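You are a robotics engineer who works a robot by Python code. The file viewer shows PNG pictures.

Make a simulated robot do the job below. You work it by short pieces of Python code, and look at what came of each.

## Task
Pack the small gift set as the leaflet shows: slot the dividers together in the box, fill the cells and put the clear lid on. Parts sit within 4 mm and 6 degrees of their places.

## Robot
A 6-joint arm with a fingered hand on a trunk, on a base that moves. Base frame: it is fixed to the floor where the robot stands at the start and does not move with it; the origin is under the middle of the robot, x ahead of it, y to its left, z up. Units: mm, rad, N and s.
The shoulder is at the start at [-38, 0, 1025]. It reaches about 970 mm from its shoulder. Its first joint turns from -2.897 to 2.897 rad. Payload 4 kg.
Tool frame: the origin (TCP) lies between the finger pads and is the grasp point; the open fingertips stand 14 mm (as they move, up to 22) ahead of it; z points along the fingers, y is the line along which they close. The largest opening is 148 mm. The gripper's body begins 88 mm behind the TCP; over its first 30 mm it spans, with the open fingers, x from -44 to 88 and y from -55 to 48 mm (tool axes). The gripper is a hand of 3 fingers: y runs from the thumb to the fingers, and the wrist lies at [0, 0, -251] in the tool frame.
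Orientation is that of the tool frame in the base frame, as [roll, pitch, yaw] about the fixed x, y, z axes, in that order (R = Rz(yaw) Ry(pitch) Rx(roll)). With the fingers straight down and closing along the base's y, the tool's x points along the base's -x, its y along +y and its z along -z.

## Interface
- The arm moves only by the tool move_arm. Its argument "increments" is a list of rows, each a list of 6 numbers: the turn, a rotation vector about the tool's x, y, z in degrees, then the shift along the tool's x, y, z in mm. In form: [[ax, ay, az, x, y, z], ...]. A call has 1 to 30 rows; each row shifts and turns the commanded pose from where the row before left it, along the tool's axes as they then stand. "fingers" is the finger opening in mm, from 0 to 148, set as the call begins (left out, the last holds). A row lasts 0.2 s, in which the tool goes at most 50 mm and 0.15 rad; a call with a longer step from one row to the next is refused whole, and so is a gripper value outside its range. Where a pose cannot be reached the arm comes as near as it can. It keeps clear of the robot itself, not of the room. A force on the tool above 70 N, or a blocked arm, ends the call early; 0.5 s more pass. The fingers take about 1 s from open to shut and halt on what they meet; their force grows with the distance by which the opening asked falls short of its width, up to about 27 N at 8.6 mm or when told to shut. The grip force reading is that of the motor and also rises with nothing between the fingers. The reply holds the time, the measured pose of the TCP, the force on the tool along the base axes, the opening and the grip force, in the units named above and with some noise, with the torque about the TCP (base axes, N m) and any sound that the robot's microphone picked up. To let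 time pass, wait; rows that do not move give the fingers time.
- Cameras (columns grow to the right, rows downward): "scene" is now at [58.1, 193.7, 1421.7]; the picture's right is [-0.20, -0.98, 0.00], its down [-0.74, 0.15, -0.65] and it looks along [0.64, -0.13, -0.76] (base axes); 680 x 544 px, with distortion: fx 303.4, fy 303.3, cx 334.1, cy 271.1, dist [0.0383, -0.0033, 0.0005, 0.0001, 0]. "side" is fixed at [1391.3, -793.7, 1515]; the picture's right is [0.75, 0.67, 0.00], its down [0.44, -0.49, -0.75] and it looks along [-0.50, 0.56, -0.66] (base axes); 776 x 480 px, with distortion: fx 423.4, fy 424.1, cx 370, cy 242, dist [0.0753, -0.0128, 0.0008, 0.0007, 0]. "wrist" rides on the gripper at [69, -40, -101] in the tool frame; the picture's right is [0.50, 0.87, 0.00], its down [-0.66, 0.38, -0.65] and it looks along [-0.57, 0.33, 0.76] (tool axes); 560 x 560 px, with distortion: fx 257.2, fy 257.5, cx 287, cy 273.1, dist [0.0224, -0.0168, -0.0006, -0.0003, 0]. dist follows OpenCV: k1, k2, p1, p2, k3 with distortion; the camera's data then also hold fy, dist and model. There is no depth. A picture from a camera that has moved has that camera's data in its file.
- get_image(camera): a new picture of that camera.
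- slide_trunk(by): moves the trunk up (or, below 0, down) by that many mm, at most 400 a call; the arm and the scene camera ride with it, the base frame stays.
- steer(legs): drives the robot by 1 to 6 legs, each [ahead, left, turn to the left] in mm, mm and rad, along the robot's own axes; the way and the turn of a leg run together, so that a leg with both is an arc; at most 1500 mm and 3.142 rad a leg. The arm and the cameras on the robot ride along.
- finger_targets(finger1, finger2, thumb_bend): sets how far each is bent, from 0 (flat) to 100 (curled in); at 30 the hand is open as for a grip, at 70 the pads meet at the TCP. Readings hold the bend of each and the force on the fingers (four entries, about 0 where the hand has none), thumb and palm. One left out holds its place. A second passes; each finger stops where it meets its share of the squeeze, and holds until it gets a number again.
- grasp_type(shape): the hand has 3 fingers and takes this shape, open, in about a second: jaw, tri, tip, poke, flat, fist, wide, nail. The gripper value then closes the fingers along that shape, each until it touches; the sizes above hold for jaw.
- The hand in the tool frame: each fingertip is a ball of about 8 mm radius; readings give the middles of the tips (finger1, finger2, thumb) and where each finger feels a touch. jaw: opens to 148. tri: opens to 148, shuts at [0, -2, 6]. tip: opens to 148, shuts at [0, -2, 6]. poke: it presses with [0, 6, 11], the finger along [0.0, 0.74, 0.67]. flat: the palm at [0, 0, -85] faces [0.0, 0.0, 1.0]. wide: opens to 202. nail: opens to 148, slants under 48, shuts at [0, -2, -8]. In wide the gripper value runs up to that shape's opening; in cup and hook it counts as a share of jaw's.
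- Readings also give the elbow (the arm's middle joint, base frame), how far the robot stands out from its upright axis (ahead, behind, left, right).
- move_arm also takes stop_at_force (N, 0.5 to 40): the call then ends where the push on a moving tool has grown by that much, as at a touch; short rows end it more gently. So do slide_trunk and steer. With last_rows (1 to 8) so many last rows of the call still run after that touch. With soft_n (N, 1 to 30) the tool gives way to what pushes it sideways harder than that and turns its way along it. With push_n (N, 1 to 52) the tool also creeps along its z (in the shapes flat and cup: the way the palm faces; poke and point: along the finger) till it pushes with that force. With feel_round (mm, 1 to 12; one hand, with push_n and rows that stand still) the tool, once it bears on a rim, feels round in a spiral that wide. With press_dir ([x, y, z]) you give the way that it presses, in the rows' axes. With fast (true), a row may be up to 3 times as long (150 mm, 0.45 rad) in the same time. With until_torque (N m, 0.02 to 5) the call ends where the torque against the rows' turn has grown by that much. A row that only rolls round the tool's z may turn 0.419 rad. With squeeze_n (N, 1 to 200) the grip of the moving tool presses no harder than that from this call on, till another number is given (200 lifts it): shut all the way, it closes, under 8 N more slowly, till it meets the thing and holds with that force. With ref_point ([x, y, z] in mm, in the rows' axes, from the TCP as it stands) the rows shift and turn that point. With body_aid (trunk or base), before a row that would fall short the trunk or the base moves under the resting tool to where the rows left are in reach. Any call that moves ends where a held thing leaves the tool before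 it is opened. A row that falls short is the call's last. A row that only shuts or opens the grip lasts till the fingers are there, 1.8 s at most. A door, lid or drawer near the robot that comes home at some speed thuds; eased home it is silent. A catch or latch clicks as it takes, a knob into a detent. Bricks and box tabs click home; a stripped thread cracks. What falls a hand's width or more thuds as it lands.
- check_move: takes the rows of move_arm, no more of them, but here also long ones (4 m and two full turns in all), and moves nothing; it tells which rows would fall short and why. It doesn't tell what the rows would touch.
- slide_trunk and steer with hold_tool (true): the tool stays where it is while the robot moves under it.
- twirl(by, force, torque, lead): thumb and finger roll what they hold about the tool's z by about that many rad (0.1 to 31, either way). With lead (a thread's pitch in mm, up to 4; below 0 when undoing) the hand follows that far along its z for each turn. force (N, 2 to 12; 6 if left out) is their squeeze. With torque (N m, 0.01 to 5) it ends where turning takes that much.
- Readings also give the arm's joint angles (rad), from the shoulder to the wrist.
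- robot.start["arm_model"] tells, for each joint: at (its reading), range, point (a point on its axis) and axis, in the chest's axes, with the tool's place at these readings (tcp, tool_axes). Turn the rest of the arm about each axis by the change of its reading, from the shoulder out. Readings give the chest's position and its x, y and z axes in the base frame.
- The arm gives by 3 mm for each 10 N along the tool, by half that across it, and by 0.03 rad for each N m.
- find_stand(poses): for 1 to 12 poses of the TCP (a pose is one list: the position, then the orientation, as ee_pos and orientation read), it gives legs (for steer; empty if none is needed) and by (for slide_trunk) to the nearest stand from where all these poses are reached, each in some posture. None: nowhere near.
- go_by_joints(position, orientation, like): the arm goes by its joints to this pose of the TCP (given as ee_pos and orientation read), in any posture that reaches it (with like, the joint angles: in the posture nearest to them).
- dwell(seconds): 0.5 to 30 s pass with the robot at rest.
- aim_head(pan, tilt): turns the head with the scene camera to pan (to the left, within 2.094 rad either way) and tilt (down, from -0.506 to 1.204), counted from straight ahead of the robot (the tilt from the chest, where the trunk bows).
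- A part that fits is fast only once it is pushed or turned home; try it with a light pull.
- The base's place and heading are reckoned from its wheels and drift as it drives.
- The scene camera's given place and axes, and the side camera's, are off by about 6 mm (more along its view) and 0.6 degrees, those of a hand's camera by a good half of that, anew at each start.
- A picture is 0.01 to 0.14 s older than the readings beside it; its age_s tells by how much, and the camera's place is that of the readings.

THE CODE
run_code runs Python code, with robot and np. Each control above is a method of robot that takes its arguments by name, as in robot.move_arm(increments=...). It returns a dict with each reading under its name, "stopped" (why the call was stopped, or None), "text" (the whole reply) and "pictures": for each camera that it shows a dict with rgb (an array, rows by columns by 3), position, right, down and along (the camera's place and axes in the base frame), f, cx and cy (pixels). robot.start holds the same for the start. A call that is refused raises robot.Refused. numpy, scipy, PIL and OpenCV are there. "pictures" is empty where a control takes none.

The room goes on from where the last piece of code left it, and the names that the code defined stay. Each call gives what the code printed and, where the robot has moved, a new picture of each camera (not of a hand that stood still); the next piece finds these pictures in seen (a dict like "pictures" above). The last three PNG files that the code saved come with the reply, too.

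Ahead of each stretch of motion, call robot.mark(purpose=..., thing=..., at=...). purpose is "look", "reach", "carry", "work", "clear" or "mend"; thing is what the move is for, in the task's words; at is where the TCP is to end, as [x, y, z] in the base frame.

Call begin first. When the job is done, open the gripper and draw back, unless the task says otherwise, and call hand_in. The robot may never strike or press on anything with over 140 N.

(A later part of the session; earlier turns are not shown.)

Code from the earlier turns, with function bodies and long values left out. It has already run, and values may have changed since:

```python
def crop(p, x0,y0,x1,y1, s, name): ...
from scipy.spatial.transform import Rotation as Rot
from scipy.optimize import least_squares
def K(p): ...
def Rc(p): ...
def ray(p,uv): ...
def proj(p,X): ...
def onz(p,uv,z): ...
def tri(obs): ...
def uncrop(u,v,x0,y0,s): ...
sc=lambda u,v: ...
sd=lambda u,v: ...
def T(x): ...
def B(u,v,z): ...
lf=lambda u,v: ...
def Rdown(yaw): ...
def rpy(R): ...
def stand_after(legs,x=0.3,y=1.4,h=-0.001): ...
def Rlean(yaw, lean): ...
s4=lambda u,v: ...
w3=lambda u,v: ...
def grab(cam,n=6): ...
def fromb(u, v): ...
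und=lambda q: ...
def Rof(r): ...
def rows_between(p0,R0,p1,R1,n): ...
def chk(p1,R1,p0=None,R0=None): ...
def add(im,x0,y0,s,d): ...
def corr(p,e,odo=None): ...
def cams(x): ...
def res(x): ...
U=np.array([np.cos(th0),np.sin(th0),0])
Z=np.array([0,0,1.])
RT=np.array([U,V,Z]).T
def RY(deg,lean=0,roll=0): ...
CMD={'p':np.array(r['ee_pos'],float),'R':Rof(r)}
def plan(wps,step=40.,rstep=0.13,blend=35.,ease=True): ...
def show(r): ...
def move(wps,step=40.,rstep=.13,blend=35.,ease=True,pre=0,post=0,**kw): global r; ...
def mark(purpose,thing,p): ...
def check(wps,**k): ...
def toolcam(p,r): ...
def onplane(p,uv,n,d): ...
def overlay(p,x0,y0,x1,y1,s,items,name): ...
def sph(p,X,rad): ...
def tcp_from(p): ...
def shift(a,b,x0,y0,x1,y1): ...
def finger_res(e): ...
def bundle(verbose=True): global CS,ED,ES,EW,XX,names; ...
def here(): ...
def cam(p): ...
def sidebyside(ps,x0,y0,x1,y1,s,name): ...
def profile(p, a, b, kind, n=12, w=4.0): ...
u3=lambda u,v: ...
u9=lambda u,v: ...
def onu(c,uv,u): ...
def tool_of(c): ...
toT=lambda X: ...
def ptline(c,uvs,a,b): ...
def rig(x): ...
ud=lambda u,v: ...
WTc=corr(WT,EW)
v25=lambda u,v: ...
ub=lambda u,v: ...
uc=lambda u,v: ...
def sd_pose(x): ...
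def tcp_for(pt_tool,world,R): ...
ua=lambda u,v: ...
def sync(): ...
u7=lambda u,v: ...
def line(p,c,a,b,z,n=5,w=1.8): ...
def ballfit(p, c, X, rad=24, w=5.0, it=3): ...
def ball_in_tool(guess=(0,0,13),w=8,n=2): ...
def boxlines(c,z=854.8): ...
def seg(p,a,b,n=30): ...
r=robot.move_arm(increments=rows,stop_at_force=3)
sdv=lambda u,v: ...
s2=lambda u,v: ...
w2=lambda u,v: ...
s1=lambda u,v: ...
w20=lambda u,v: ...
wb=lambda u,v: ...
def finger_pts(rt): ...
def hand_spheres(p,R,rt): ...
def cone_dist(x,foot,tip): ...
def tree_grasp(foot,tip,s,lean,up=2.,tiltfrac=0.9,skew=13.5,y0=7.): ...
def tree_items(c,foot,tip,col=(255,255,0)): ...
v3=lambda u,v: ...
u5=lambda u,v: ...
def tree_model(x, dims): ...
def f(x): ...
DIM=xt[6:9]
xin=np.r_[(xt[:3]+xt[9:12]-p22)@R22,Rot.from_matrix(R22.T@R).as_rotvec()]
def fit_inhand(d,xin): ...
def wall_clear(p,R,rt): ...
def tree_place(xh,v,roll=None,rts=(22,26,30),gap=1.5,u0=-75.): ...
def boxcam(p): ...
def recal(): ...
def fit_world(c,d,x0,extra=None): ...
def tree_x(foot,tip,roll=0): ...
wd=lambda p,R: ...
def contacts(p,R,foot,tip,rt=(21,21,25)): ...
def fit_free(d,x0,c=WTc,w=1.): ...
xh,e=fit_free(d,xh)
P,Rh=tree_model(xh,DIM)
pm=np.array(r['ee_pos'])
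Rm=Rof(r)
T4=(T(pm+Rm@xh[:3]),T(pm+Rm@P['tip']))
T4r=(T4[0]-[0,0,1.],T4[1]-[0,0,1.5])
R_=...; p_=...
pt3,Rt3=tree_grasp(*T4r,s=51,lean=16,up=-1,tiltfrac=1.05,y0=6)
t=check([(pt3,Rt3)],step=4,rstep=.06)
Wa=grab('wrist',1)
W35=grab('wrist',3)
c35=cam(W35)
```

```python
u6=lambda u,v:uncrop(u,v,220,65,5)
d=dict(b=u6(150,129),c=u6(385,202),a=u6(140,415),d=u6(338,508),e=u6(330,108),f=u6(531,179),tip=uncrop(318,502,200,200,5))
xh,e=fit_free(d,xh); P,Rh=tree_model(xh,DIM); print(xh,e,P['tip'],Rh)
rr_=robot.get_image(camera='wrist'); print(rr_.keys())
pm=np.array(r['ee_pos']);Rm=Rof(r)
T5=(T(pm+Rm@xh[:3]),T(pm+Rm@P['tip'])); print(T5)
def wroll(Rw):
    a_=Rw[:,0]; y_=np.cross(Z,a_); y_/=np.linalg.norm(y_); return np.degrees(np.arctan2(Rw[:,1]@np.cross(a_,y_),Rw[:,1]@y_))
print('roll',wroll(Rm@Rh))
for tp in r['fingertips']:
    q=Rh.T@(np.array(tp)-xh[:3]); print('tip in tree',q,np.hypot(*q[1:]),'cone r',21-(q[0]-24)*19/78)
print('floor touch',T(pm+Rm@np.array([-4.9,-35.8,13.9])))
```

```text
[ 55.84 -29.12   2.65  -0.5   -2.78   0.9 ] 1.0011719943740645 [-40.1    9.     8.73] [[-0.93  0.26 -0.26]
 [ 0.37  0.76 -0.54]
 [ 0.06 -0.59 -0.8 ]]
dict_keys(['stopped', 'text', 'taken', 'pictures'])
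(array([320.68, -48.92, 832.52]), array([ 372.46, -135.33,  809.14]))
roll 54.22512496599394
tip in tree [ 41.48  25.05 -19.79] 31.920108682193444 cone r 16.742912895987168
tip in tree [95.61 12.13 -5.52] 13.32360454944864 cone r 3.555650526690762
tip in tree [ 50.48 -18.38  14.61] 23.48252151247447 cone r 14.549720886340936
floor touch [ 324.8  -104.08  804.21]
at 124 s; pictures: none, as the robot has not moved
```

```python
Wb=grab('wrist',3); print(np.abs(Wb['rgb'].astype(float)-W35['rgb'])[80:300,220:350].mean())
T5r=(T5[0]-[0,0,.7],T5[1])
for skew in (13.5,17):
  for lean,tf in ((15,1.),(16,.9),(16,1.),(17,.95)):
    p_,R_=tree_grasp(*T5r,s=52,lean=lean,up=-.5,tiltfrac=tf,y0=6,skew=skew)
    hs=hand_spheres(p_,R_,31)
    print(skew,lean,tf,T(p_),round(wd(p_,R_)),contacts(p_,R_,*T5r),'floor',round(min(x_[2]-rad for i,x_,rad in hs),1),'gaps',[round(float(min(cone_dist(x_,*T5r)-rad for i,x_,rad in hs if i==k)),1) for k in range(3)],np.degrees(Rot.from_matrix(CMD['R'].T@R_).as_rotvec()), CMD['R'].T@(p_-pm))
print('now floor',round(min(x_[2]-rad for i,x_,rad in hand_spheres(pm,Rm,32.5)),1))
```

```text
2.7403496503496503
13.5 15 1.0 [351.87 -92.67 826.56] 723 [(38, 14), (74, 13), (48, -17)] floor 806.4 gaps [-1.0, -0.8, -0.2] [ 3.43  1.72 -8.29] [ 8.15 -3.72  1.15]
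13.5 16 0.9 [351.71 -92.62 826.69] 716 [(38, 14), (73, 16), (48, -18)] floor 805.8 gaps [-1.1, -0.7, -0.2] [ 2.1   0.87 -8.63] [ 8.25 -3.85  1.01]
13.5 16 1.0 [351.78 -92.74 826.63] 719 [(38, 15), (74, 14), (48, -18)] floor 806.0 gaps [-1.0, -0.8, -0.2] [ 2.47  2.02 -8.26] [ 8.11 -3.8   1.05]
13.5 17 0.95 [351.65 -92.75 826.73] 714 [(38, 15), (74, 16), (48, -19)] floor 805.5 gaps [-1.1, -0.8, -0.2] [ 1.33  1.75 -8.43] [ 8.14 -3.9   0.93]
17 15 1.0 [351.96 -93.01 826.46] 723 [(39, 14), (74, 12), (46, -17)] floor 806.8 gaps [0.6, -2.5, -0.9] [ 3.48  1.61 -4.79] [ 7.78 -3.68  1.17]
17 16 0.9 [351.8  -92.96 826.6 ] 716 [(39, 14), (74, 16), (47, -18)] floor 806.2 gaps [0.4, -2.4, -0.8] [ 2.12  0.8  -5.13] [ 7.88 -3.8   1.02]
17 16 1.0 [351.87 -93.08 826.53] 719 [(39, 15), (74, 13), (46, -18)] floor 806.4 gaps [0.6, -2.5, -0.9] [ 2.53  1.94 -4.76] [ 7.74 -3.76  1.06]
17 17 0.95 [351.74 -93.09 826.63] 714 [(39, 15), (74, 16), (47, -19)] floor 805.9 gaps [0.5, -2.5, -0.9] [ 1.38  1.71 -4.93] [ 7.78 -3.86  0.94]
now floor 805.1
at 124 s; pictures: none, as the robot has not moved
```

```python
pt4,Rt4=tree_grasp(*T5r,s=51.5,lean=16,up=-.5,tiltfrac=.95,y0=6,skew=14.5)
pa=pt4+Z*0.6
t=check([(pa,Rt4)],step=4,rstep=.06); print(t)
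if t.startswith('every'):
    mark('mend','second tree',pt4)
    move([(pa,Rt4)],step=4,rstep=.06,ease=False,fingers=46)
    move([(pt4-Z*.3,Rt4)],step=1,ease=False,post=2,fingers=10,squeeze_n=5)
W36=grab('wrist',3); c36=cam(W36)
crop(W36,220,65,380,225,5,'b.png'); crop(W36,200,200,360,360,5,'a.png')
```

```text
every row is in reach
fingertips at the last pose, as now bent (base frame): [[1063.0, 36.0, 832.0], [1101.0, -5.0, 817.0], [1045.0, -14.0, 814.0]]
t 124.8 tcp [350.58 -93.33 825.5 ] err [-0.94 -0.98 -1.85] rot err [-0.06, -0.2, 0.02] F [ 0.15 -0.62  0.7 ] M [0.0, 0.01, -0.03] w 41.1 grip 1.1 [0.4, 0.0, 0.2, 0.0, 0.3, 0.0] tips [[23.5, 14.3, 4.8], [-22.2, 13.3, 4.1], [-0.3, -26.9, 5.2]] j [0.08, 1.101, 0.0, 0.489, 0.368, 1.311, -0.559] stopped None
   > touch: [[23.1, 7.0, 7.1], -, -]
   > joints allow a turn about the tool's z of: [3.491, -2.443]
t 125.7 tcp [351.93 -90.87 824.8 ] err [ 0.41  1.48 -1.65] rot err [-0.06, -0.2, 0.02] F [ 0.2  -0.53  2.4 ] M [0.0, 0.01, -0.06] w 37.0 grip 3.4 [2.0, 1.3, 0.0, 0.0, 2.0, 0.0] tips [[21.6, 13.6, 5.0], [-18.8, 11.9, 5.2], [0.3, -24.7, 4.8]] j [0.08, 1.101, 0.0, 0.492, 0.368, 1.309, -0.559] stopped None
   > mean force: [0.07, 0.2, 1.31]
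   > touch: [[21.5, 6.7, 7.0], [-19.0, 6.0, 6.4], [3.5, -18.8, 7.0]]
   > joints allow a turn about the tool's z of: [3.491, -2.443]
at 126 s; pictures: scene, wrist, side, b.png, a.png
```

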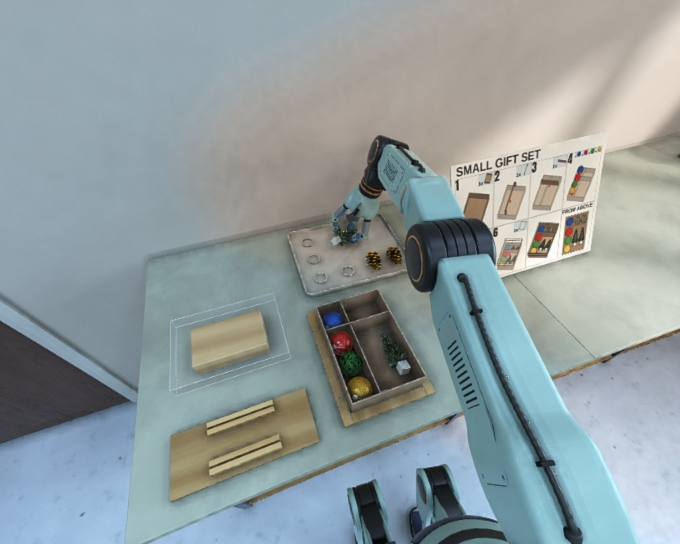

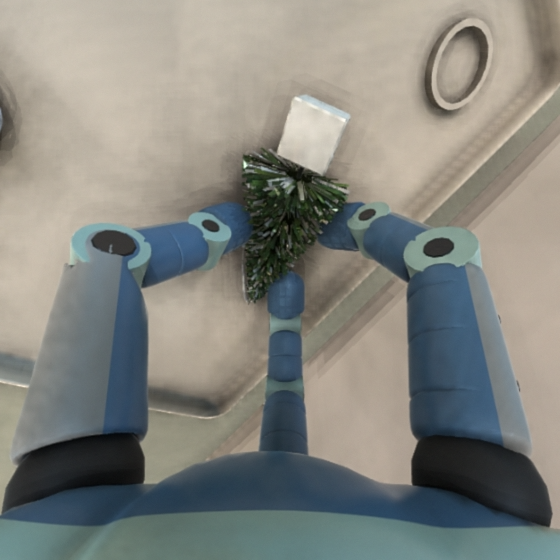

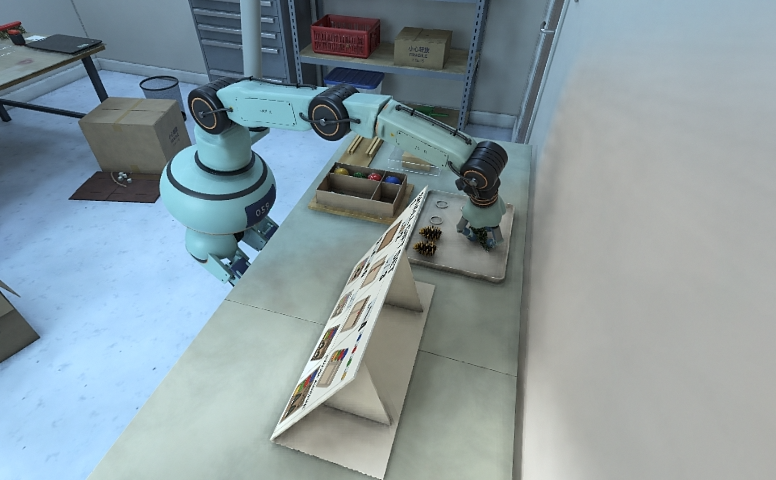

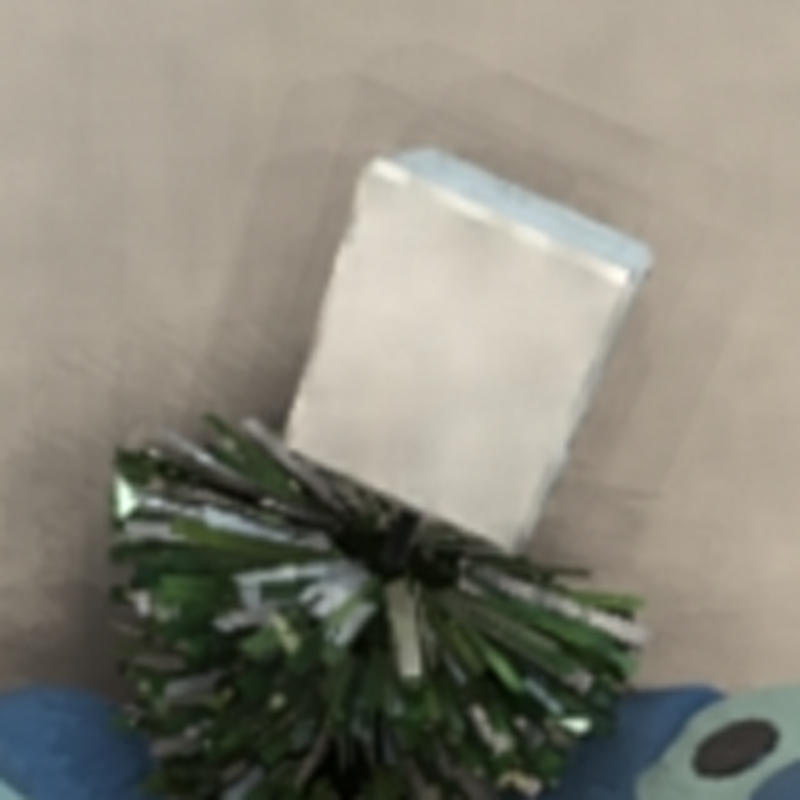

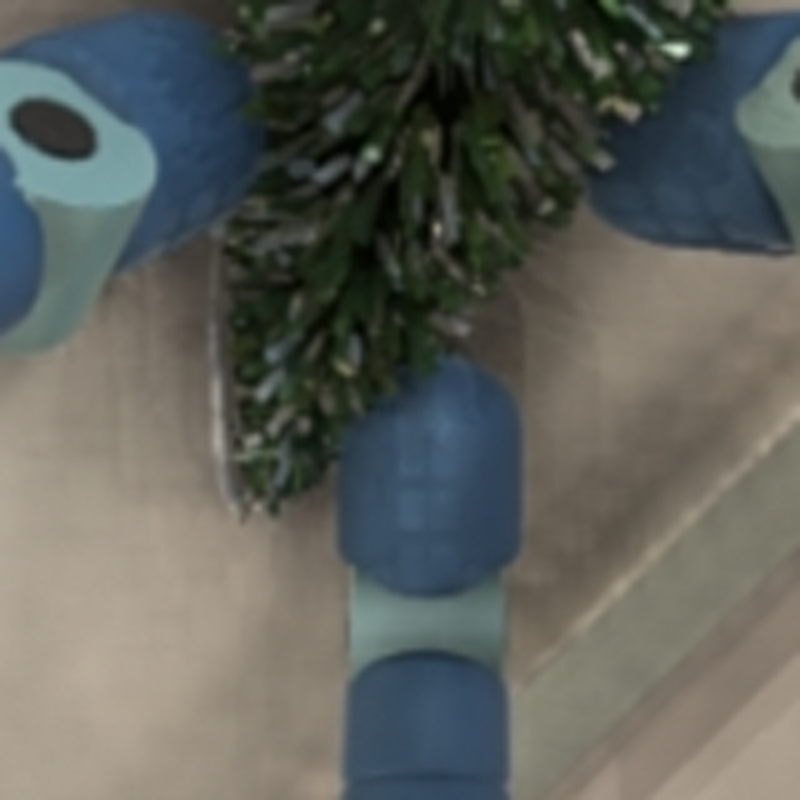

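```python
d=dict(b=u6(373,160),c=u6(633,277),a=u6(284,447),d=u6(512,553),e=u6(430,148),f=u6(653,250),tip=uncrop(250,520,200,200,5))
xin2=np.r_[xin[:3],xin[3:6]]
xh,e=fit_free(d,xh); P,Rh=tree_model(xh,DIM); print(xh,e,P['tip'],Rh)
pm=np.array(r['ee_pos']);Rm=Rof(r)
print((T(pm+Rm@xh[:3]),T(pm+Rm@P['tip'])),'roll',wroll(Rm@Rh))
for tp,tc in zip(r['fingertips'],r['touch']):
    q=Rh.T@(np.array(tp)-xh[:3]); q2=Rh.T@(np.array(tc)-xh[:3]); print('tip in tree',q,np.hypot(*q[1:]),'touch',q2,np.hypot(*q2[1:]),'cone r',21-(q2[0]-24)*19/78)
for roll in (0,12,20,30,40):
    pp,RR,zz=tree_place(xh,-3.8,roll=roll); print(roll,'place foot z',zz,T(pp),RT.T@RR[:,2],round(wd(pp,RR)))
S3=grab('scene',4); crop(S3,300,280,450,430,6,'a.png')
```

```text
[ 58.79 -17.54   3.71  -0.29  -3.07   0.42] 0.8650439922860425 [-42.77   1.96   4.51] [[-0.98  0.18 -0.06]
 [ 0.19  0.95 -0.27]
 [ 0.01 -0.27 -0.96]]
(array([319.62, -39.29, 833.34]), array([ 366.13, -128.53,  809.52])) roll 31.15714363040218
tip in tree [42.4  22.42 -7.33] 23.590584628705628 touch [41.21 15.34 -7.42] 17.037214374849405 cone r 16.806662539678484
tip in tree [81.76 13.51 -4.7 ] 14.30879842316911 touch [80.85  7.57 -4.28] 8.699572020696221 cone r 7.151854755581043
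tip in tree [ 56.1  -17.56   4.27] 18.070479707474497 touch [ 54.08 -12.     0.4 ] 12.009553824306925 cone r 13.672118059470375
0 place foot z 884.0 [-14.8    3.2  873.64] [-0.19 -0.27 -0.94] 434
12 place foot z 881.75 [-14.51   2.56 872.77] [-0.2  -0.06 -0.98] 429
20 place foot z 879.75 [-14.34   1.97 871.6 ] [-0.2   0.07 -0.98] 427
30 place foot z 876.75 [-14.14   1.08 869.52] [-0.19  0.25 -0.95] 426
40 place foot z 873.5 [-13.99   0.03 867.03] [-0.18  0.41 -0.89] 426
at 126 s; pictures: a.png
```

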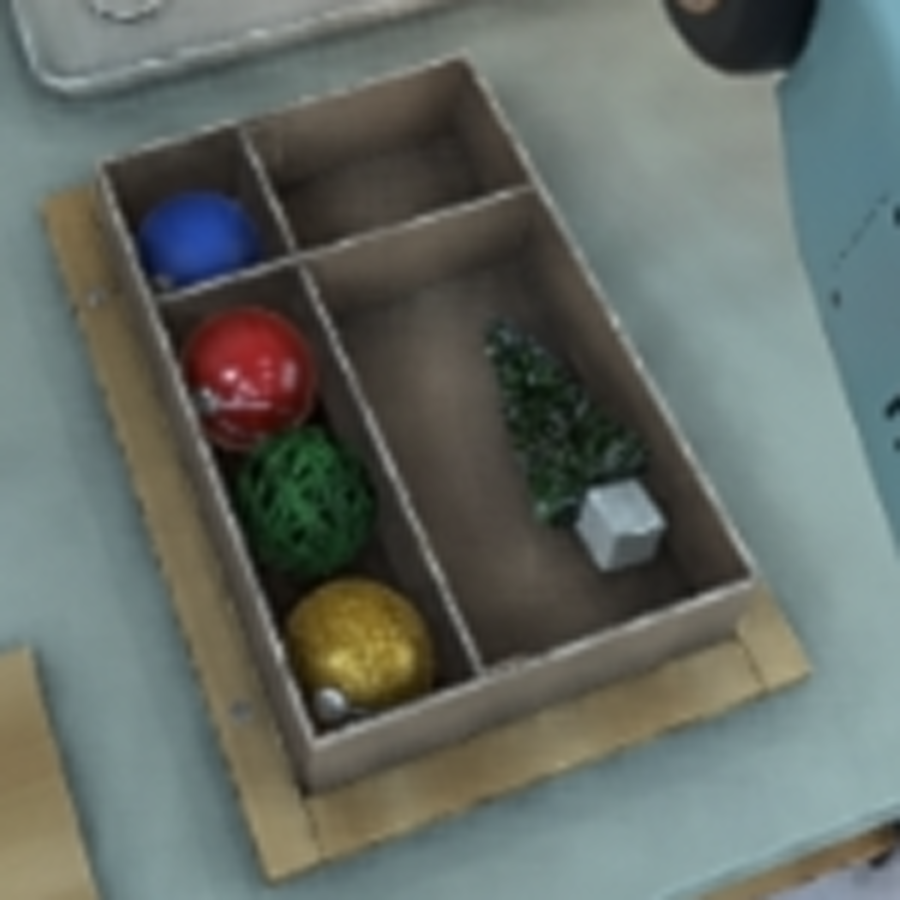

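```python
def fit_held(d,x0,tips,touch):
    def f(x):
        P,R=tree_model(x,DIM); o=[(proj(WTc,P[k])[0]-uv)/(.6 if k!='tip' else 1.5) for k,uv in d.items()]
        for tp in tips:
            q=R.T@(np.array(tp)-x[:3]); o.append([(np.hypot(*q[1:])-(21.2-.2*(q[0]-44)))/.7])
        return np.concatenate(o)
    s=least_squares(f,x0); return s.x,np.sqrt(np.mean(s.fun**2))
xh,e=fit_held(d,xh,r['fingertips'],r['touch']); P,Rh=tree_model(xh,DIM); print(xh,e,P['tip'])
pp,RR,zz=tree_place(xh,-3.8,roll=13); print(zz,T(pp))
from scipy.spatial.transform import Slerp
mid=lambda Ra,Rb,t:Slerp([0,1],Rot.from_matrix([Ra,Rb]))(t).as_matrix()
w1=CMD['p']-CMD['R'][:,2]*14+Z*22-U*4
wps=[(w1,CMD['R']),(B(270,-70,922),mid(CMD['R'],RR,.25)),(B(40,-5,922),mid(CMD['R'],RR,.95)),(pp+Z*18,RR)]
t=check(wps,step=32); print(t,len(plan(wps,step=32)[0]))
if t.startswith('every'):
    mark('carry','second tree',pp)
    move(wps[:1],step=14,ease=False)
    if r['stopped'] is None and r['width']>30 and all(isinstance(x,(list,tuple,np.ndarray)) for x in r['touch']):
        move(wps[1:],step=36,post=1)
W37=grab('wrist',3); c37=cam(W37)
crop(W37,220,65,380,225,5,'b.png'); crop(W37,200,200,360,360,5,'a.png')
```

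```text
[ 58.76 -17.49   3.97  -0.3   -3.06   0.43] 1.0530327675764268 [-42.69   2.57   4.82]
880.75 [-14.44   2.14 872.15]
every row is in reach
fingertips at the last pose, as now bent (base frame): [[673.0, -56.0, 886.0], [712.0, -48.0, 879.0], [702.0, -88.0, 886.0]] 15
t 126.7 tcp [347.03 -96.76 860.2 ] err [ 1.37 -0.01 -1.41] rot err [-0.12, -0.22, 0.02] F [0.57 0.29 0.3 ] M [0.01, -0.0, 0.06] w 35.6 grip 3.5 [1.8, 1.4, 0.1, 0.1, 3.0, 0.1] tips [[19.8, 13.9, 5.1], [-18.8, 11.9, 5.2], [0.3, -24.7, 4.8]] j [0.086, 1.033, 0.0, 0.529, 0.367, 1.337, -0.553] stopped None
   > touch: [[20.2, 6.5, 7.2], [-19.1, 5.7, 7.5], [1.9, -20.6, 6.2]]
   > joints allow a turn about the tool's z of: [3.491, -2.443]
t 129.8 tcp [-15.01   2.47 888.  ] err [-0.57  0.33 -2.15] rot err [-0.13, -0.2, 0.07] F [-0.22 -0.01  0.  ] M [0.02, -0.01, -0.02] w 33.9 grip 4.0 [2.2, 1.6, 0.0, 0.0, 3.8, 0.0] tips [[21.4, 13.2, 4.5], [-18.9, 11.2, 4.7], [-0.1, -23.8, 5.7]] j [-0.236, 0.159, 0.0, 2.075, -0.098, 0.929, -1.211] stopped None
   > touch: [[21.3, 7.4, 6.8], [-19.4, 4.6, 6.9], [1.3, -19.3, 7.0]]
   > joints allow a turn about the tool's z of: [4.189, -1.745]
at 130 s; pictures: scene, wrist, side, b.png, a.png
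```

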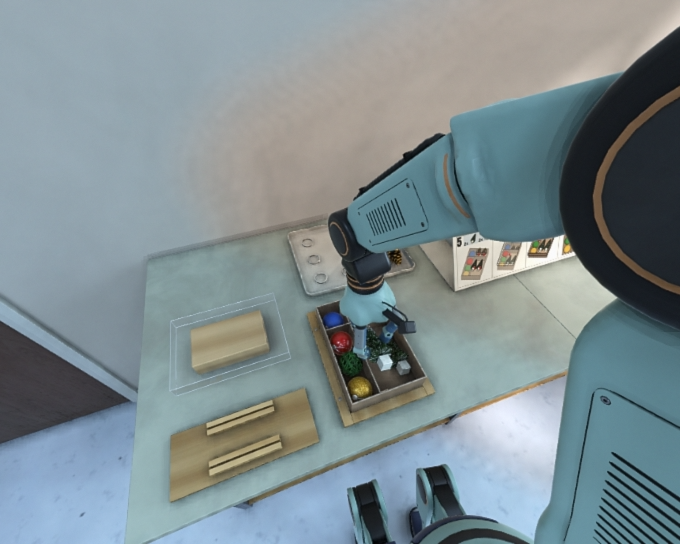

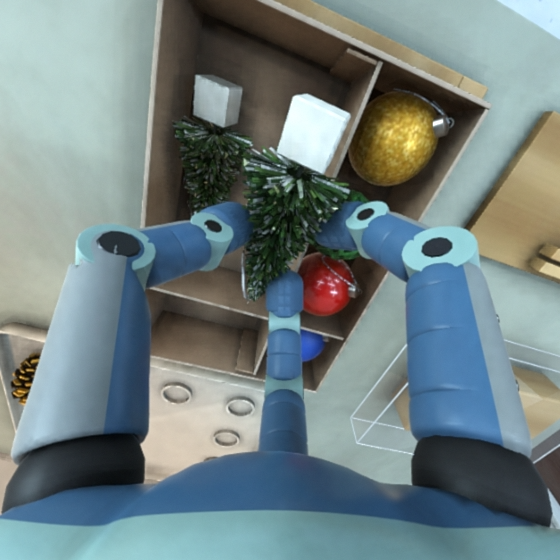

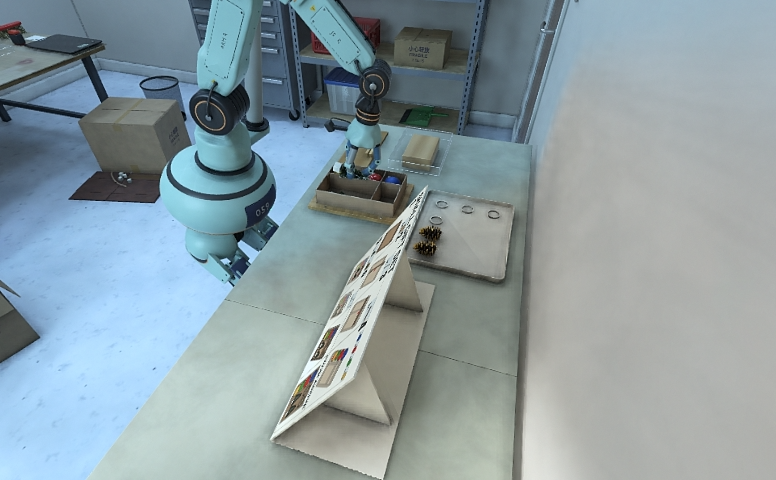

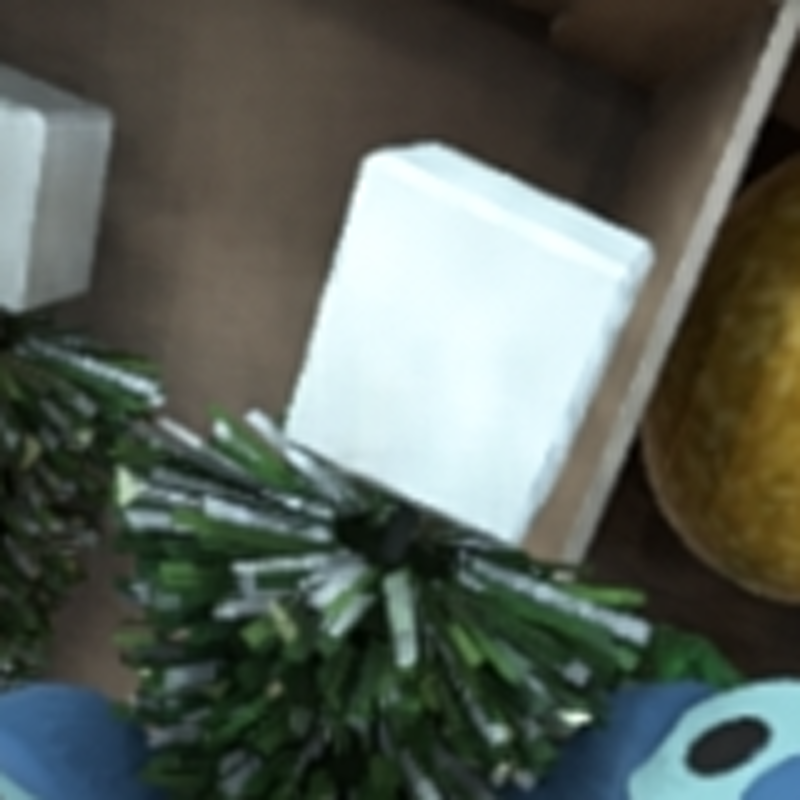

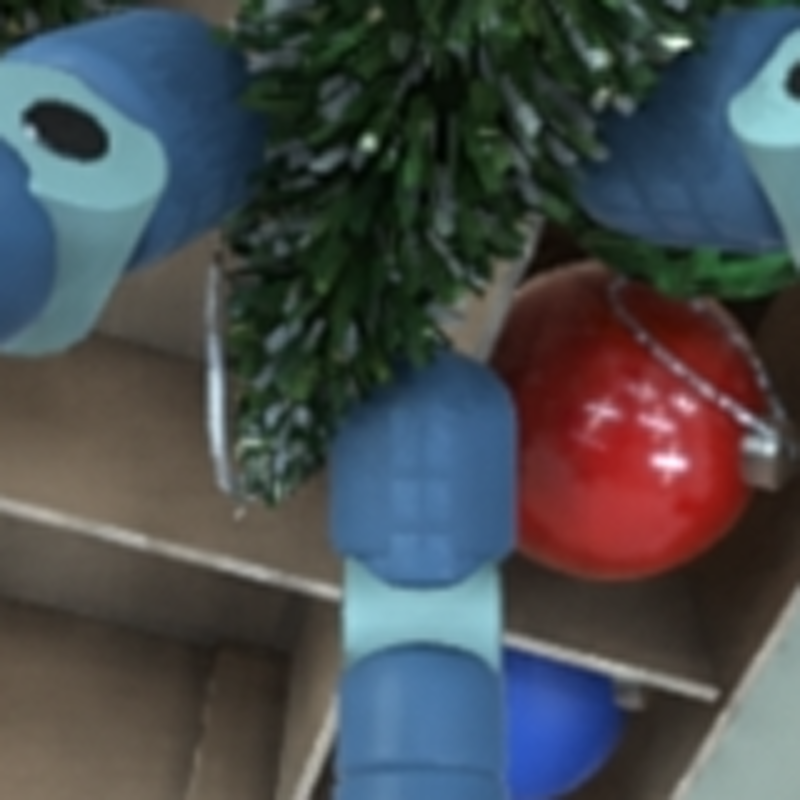

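```python
d=dict(b=u6(366,155),c=u6(632,272),a=u6(284,437),d=u6(515,545),e=u6(435,140),f=u6(654,244),tip=uncrop(248,510,200,200,5))
xh,e=fit_held(d,xh,r['fingertips'],r['touch']); P,Rh=tree_model(xh,DIM); print(xh,e,P['tip'])
cb,off,n=boxcam(W37); print('box offset',off,n)
pm,Rm=tool_of(cb); print('tool',T(pm),'cmd',here(),'foot',T(pm+Rm@xh[:3]),'tip',T(pm+Rm@P['tip']))
overlay(W37,0,0,560,560,2,boxlines(cb),'a.png')
S4=grab('scene',4); cS4=cam(S4)
Pw={k:pm+Rm@v for k,v in P.items()}
overlay(S4,350,320,430,400,10,boxlines(cS4)+[('line',proj(cS4,[Pw[k] for k in 'badcbefc']),(255,0,0))],'b.png')
D4=grab('side',4); cD4=cam(D4)
overlay(D4,310,140,410,220,10,boxlines(cD4)+[('line',proj(cD4,[Pw[k] for k in 'badcbefc']),(255,0,0)),('pt',proj(cD4,Pw['tip']),(255,0,0))],'c.png')
```

```text
[ 59.08 -17.64   4.26  -0.3   -3.05   0.45] 0.9354171724375502 [-42.32   2.54   6.15]
box offset [-0.12 -0.13  0.  ] 156
tool [-14.54   3.85 887.67] cmd [-14.44   2.14 890.15] foot [-75.5   -1.97 896.06] tip [ 25.44  -2.36 873.59]
at 130 s; pictures: a.png, b.png, c.png
```

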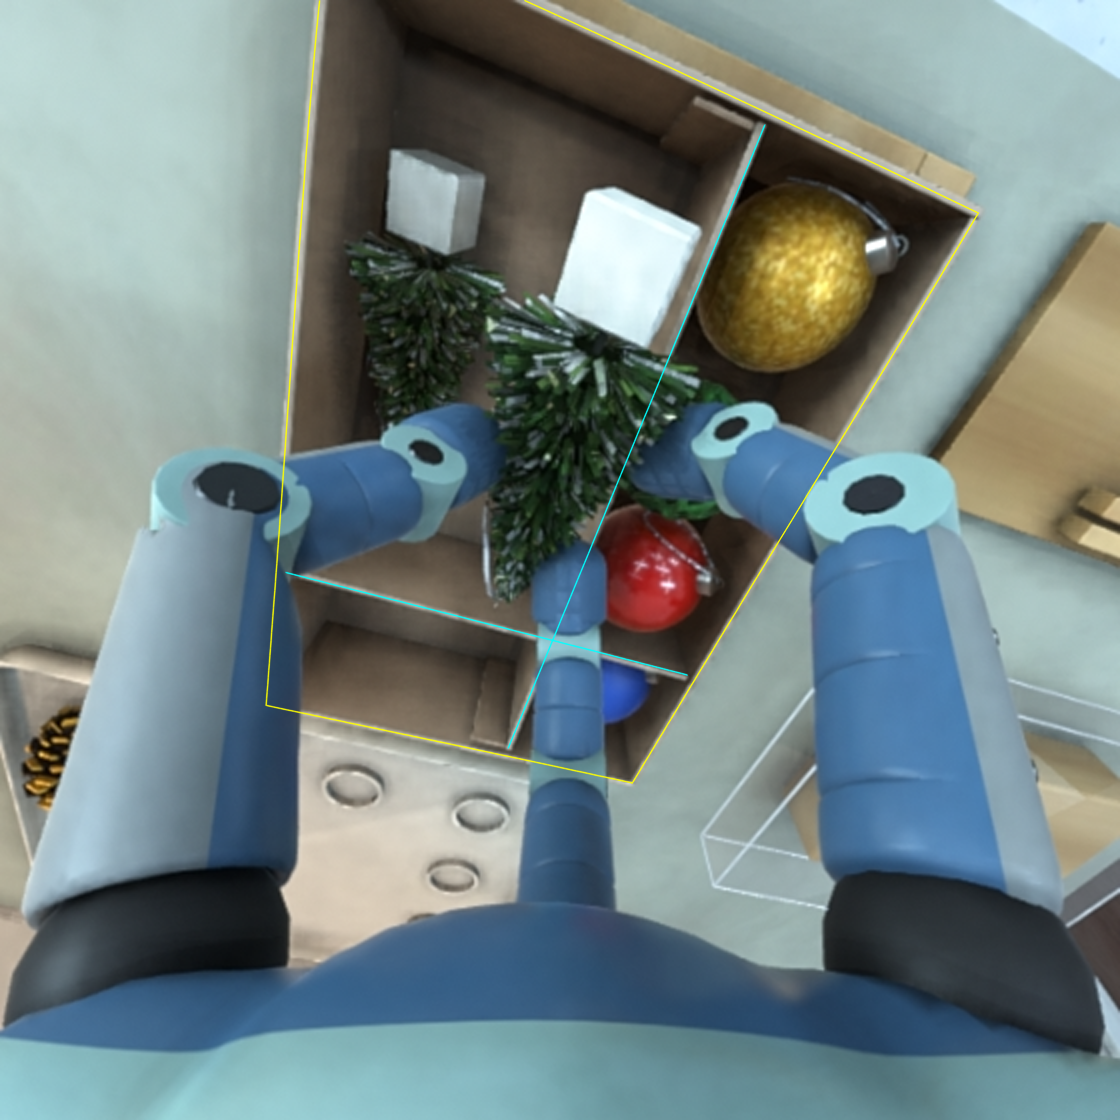

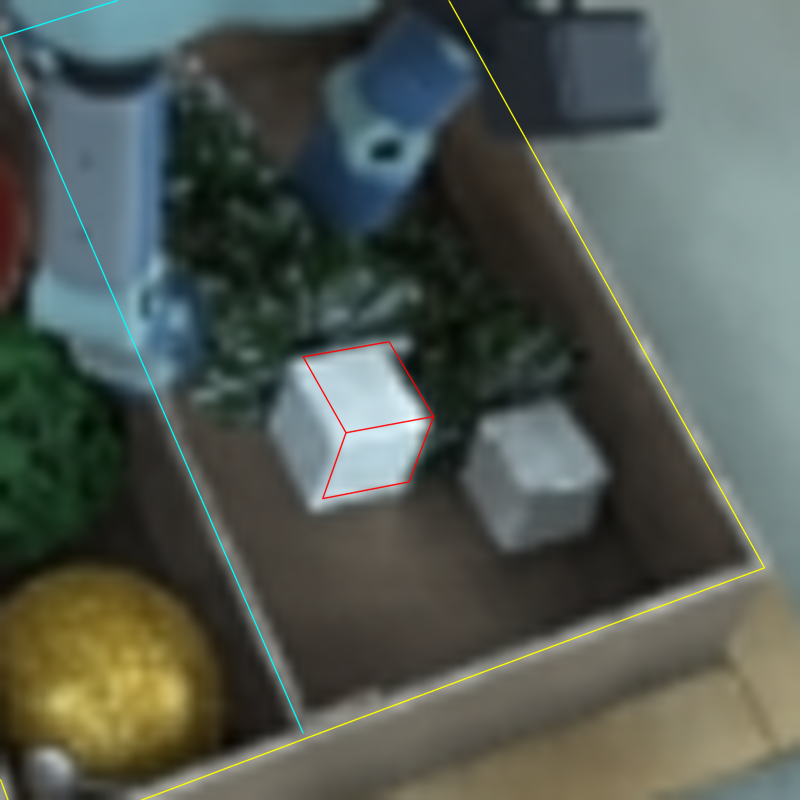

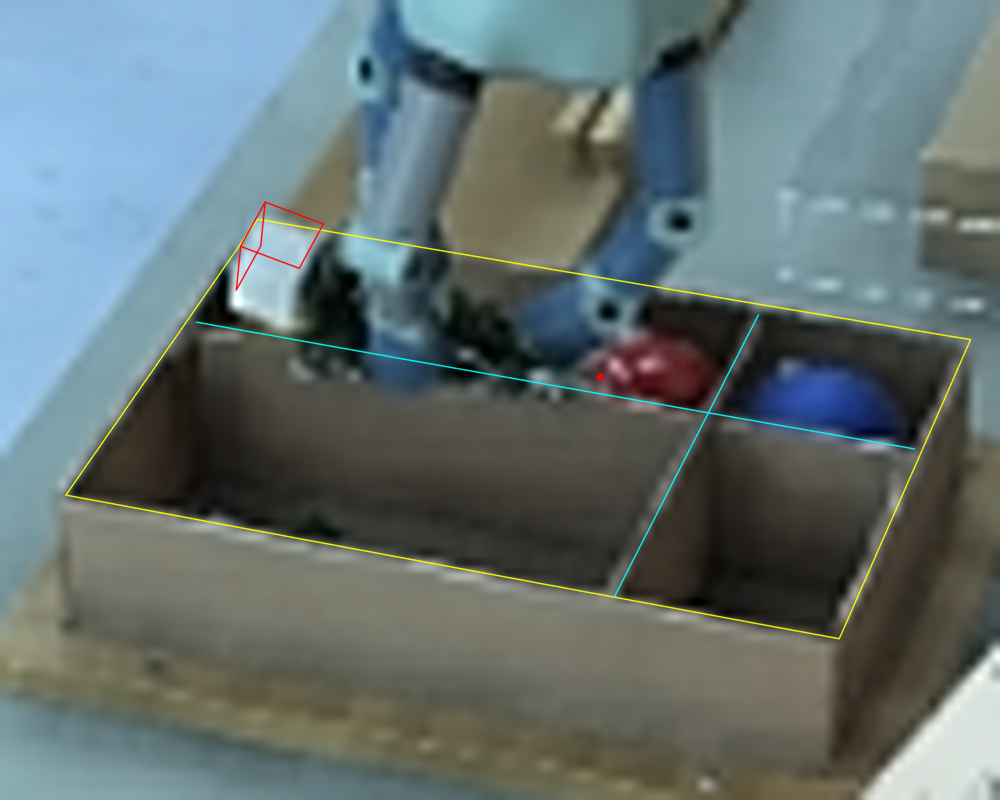

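```python
pp,RR,zz=tree_place(xh,-3.8,roll=13,gap=1.5); print(zz,T(pp))
goal=CMD['p']+(pp-pm)
mark('carry','second tree',goal)
move([(goal,CMD['R'])],step=6,ease=False,post=1,stop_at_force=2.5)
W38=grab('wrist',3); cb,off,n=boxcam(W38); print('box offset',off,n)
pm,Rm=tool_of(cb); print('tool',T(pm),'cmd',here(),'foot',T(pm+Rm@xh[:3]),'tip',T(pm+Rm@P['tip']),[round(wall_clear(pm,Rm,rt),1) for rt in (22,26,30,33)])
overlay(W38,140,0,460,400,2.5,boxlines(cb)+[('line',proj(WTc,[P[k] for k in 'badcbefc']),(255,0,0)),('pt',proj(WTc,P['tip']),(255,0,0))],'a.png')
```

```text
879.75 [-13.97   2.25 871.9 ]
t 130.8 tcp [-14.15   0.75 873.7 ] err [-0.28  0.2  -0.69] rot err [-0.11, -0.09, -0.05] F [ 0.27 -0.13  0.1 ] M [0.03, -0.01, -0.03] w 33.9 grip 3.0 [2.2, 1.7, 0.1, 0.0, 3.8, 0.0] tips [[21.4, 13.2, 4.5], [-18.9, 11.2, 4.7], [-0.1, -23.8, 5.7]] j [-0.23, 0.19, 0.0, 2.084, -0.099, 0.89, -1.211] stopped None
   > touch: [[20.5, 6.9, 6.9], [-18.6, 4.9, 6.5], [2.0, -19.2, 6.9]]
   > joints allow a turn about the tool's z of: [4.189, -1.745]
box offset [ 0.81 -0.58  0.  ] 124
tool [-13.78   2.75 872.66] cmd [-13.87   0.55 874.39] foot [-74.75  -2.96 881.06] tip [ 26.19  -3.53 858.58] [np.float64(4.6), np.float64(3.1), np.float64(1.6), np.float64(0.5)]
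at 131 s; pictures: scene, wrist, side, a.png
```

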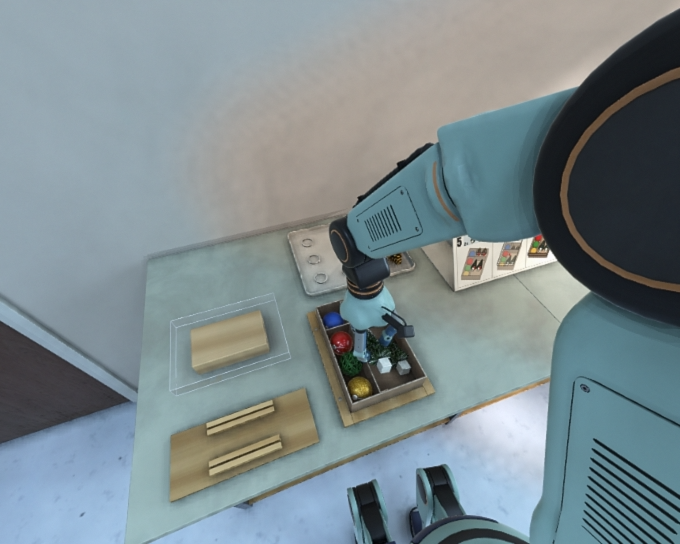

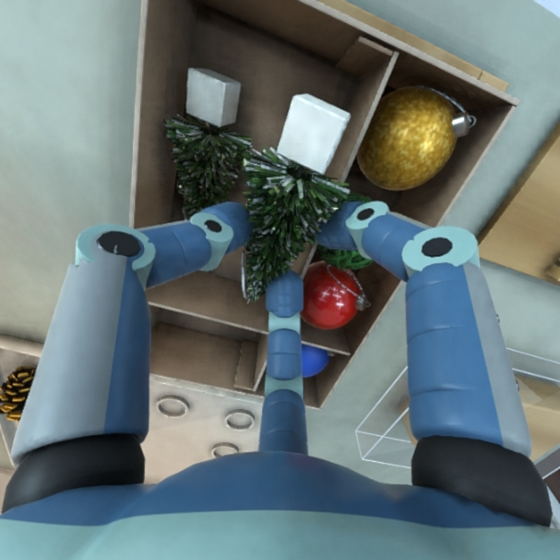

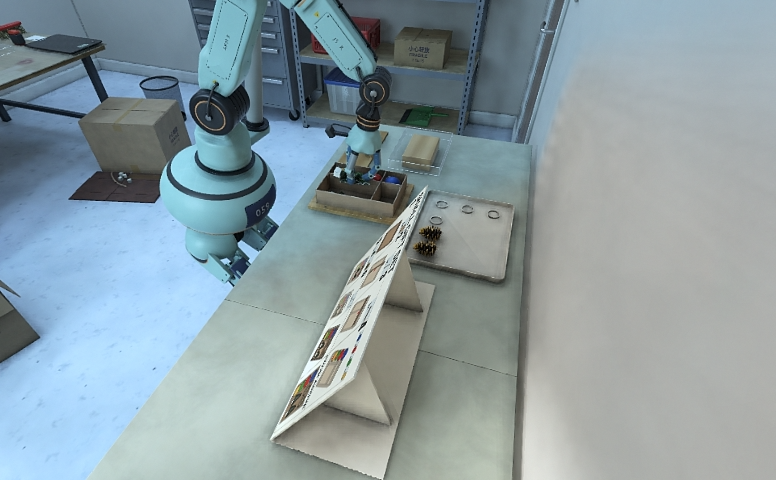

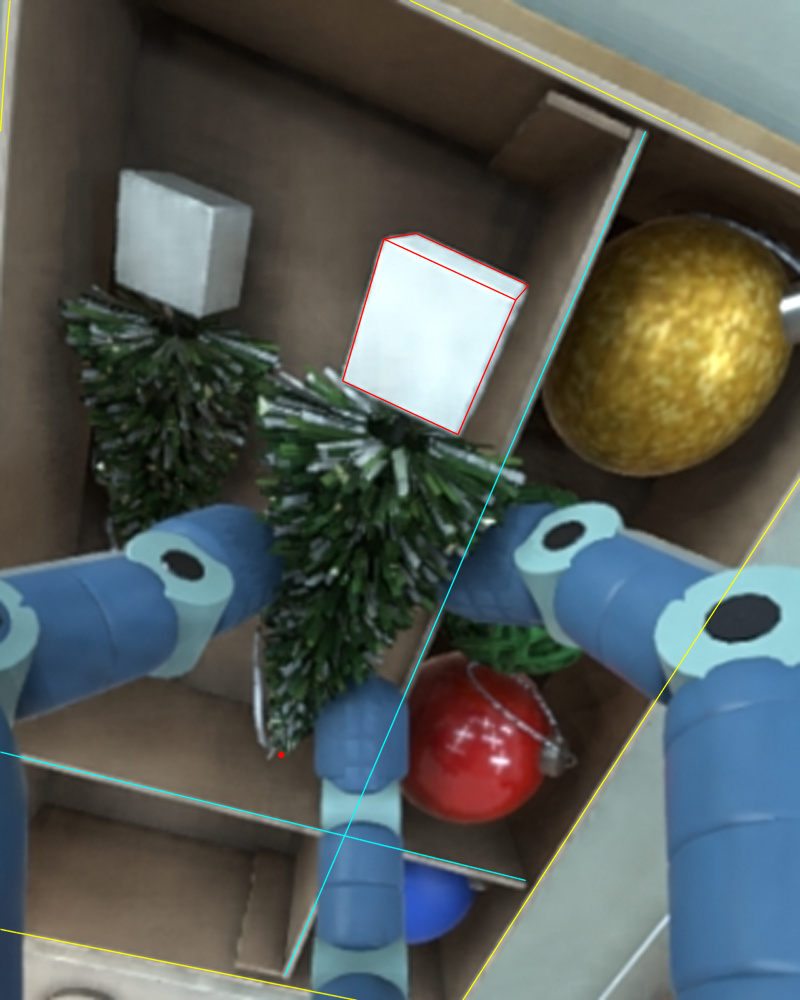

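```python
mark('clear','second tree',CMD['p'])
move([],pre=3,fingers=49)
```

```text
t 132.2 tcp [-14.15   0.75 874.  ] err [-0.28  0.2  -0.39] rot err [-0.13, -0.2, -0.05] F [-1.17  0.1  -0.4 ] M [0.0, 0.03, 0.01] w 48.9 grip 0.1 [0.0, 0.0, 0.1, 0.0, 0.0, 0.0] tips [[26.8, 15.9, 6.0], [-28.7, 15.6, 6.4], [0.0, -31.9, 6.1]] j [-0.23, 0.19, 0.0, 2.084, -0.099, 0.89, -1.211] stopped None
   > mean force: [-0.02, 0.23, -0.14]
   > joints allow a turn about the tool's z of: [4.189, -1.745]
at 132 s; pictures: scene, wrist, side
```

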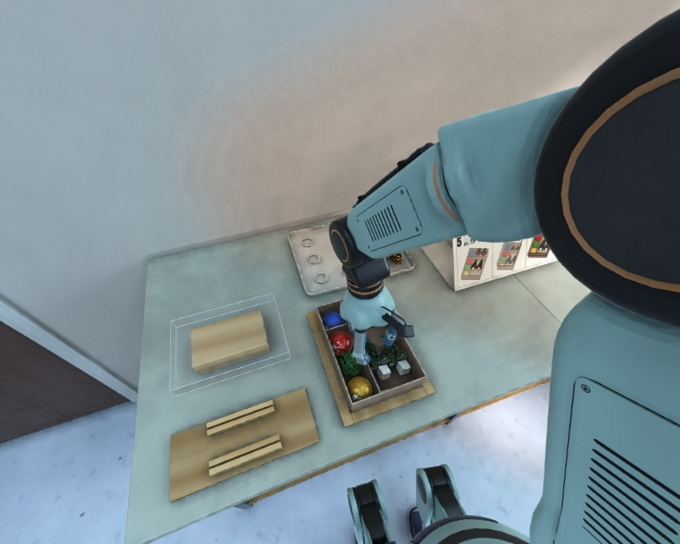

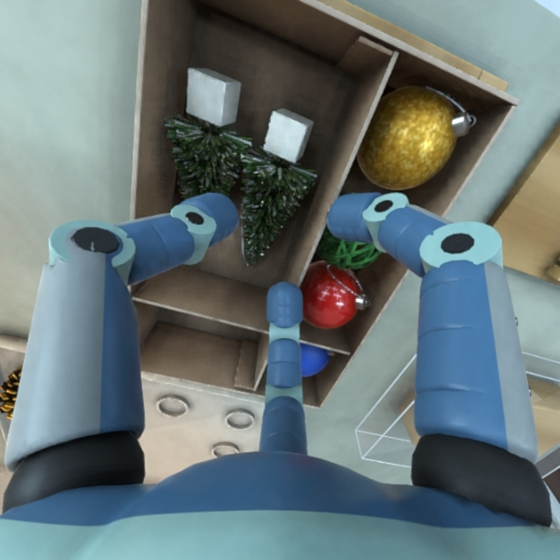

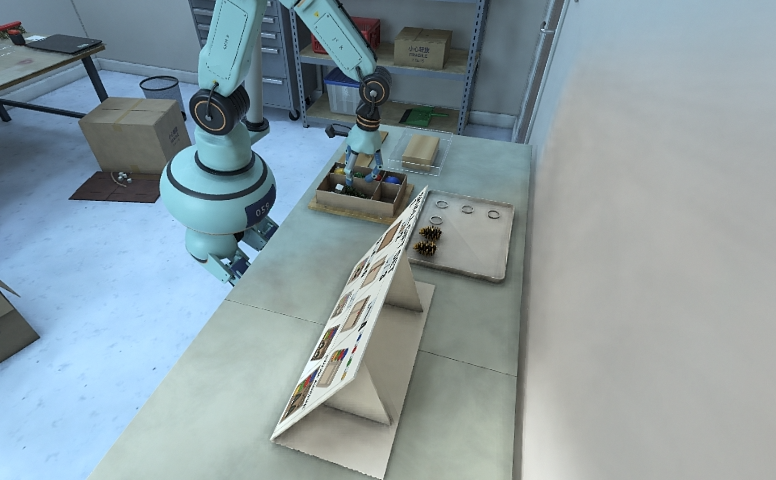

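```python
W39=grab('wrist',6); cb,off,n=boxcam(W39); print(off,n)
crop(W39,160,50,340,230,6,'a.png')
crop(W39,200,180,320,300,7,'b.png')
overlay(W39,140,30,360,300,4,tree_items(cb,np.array([-75,-3.6,830]),np.array([26,-4,808.5]))+tree_items(cb,np.array([-75,-49.5,830]),np.array([26,-49.9,808.5])),'c.png')
```

```text
[ 0.69 -0.7   0.  ] 129
at 132 s; pictures: a.png, b.png, c.png
```

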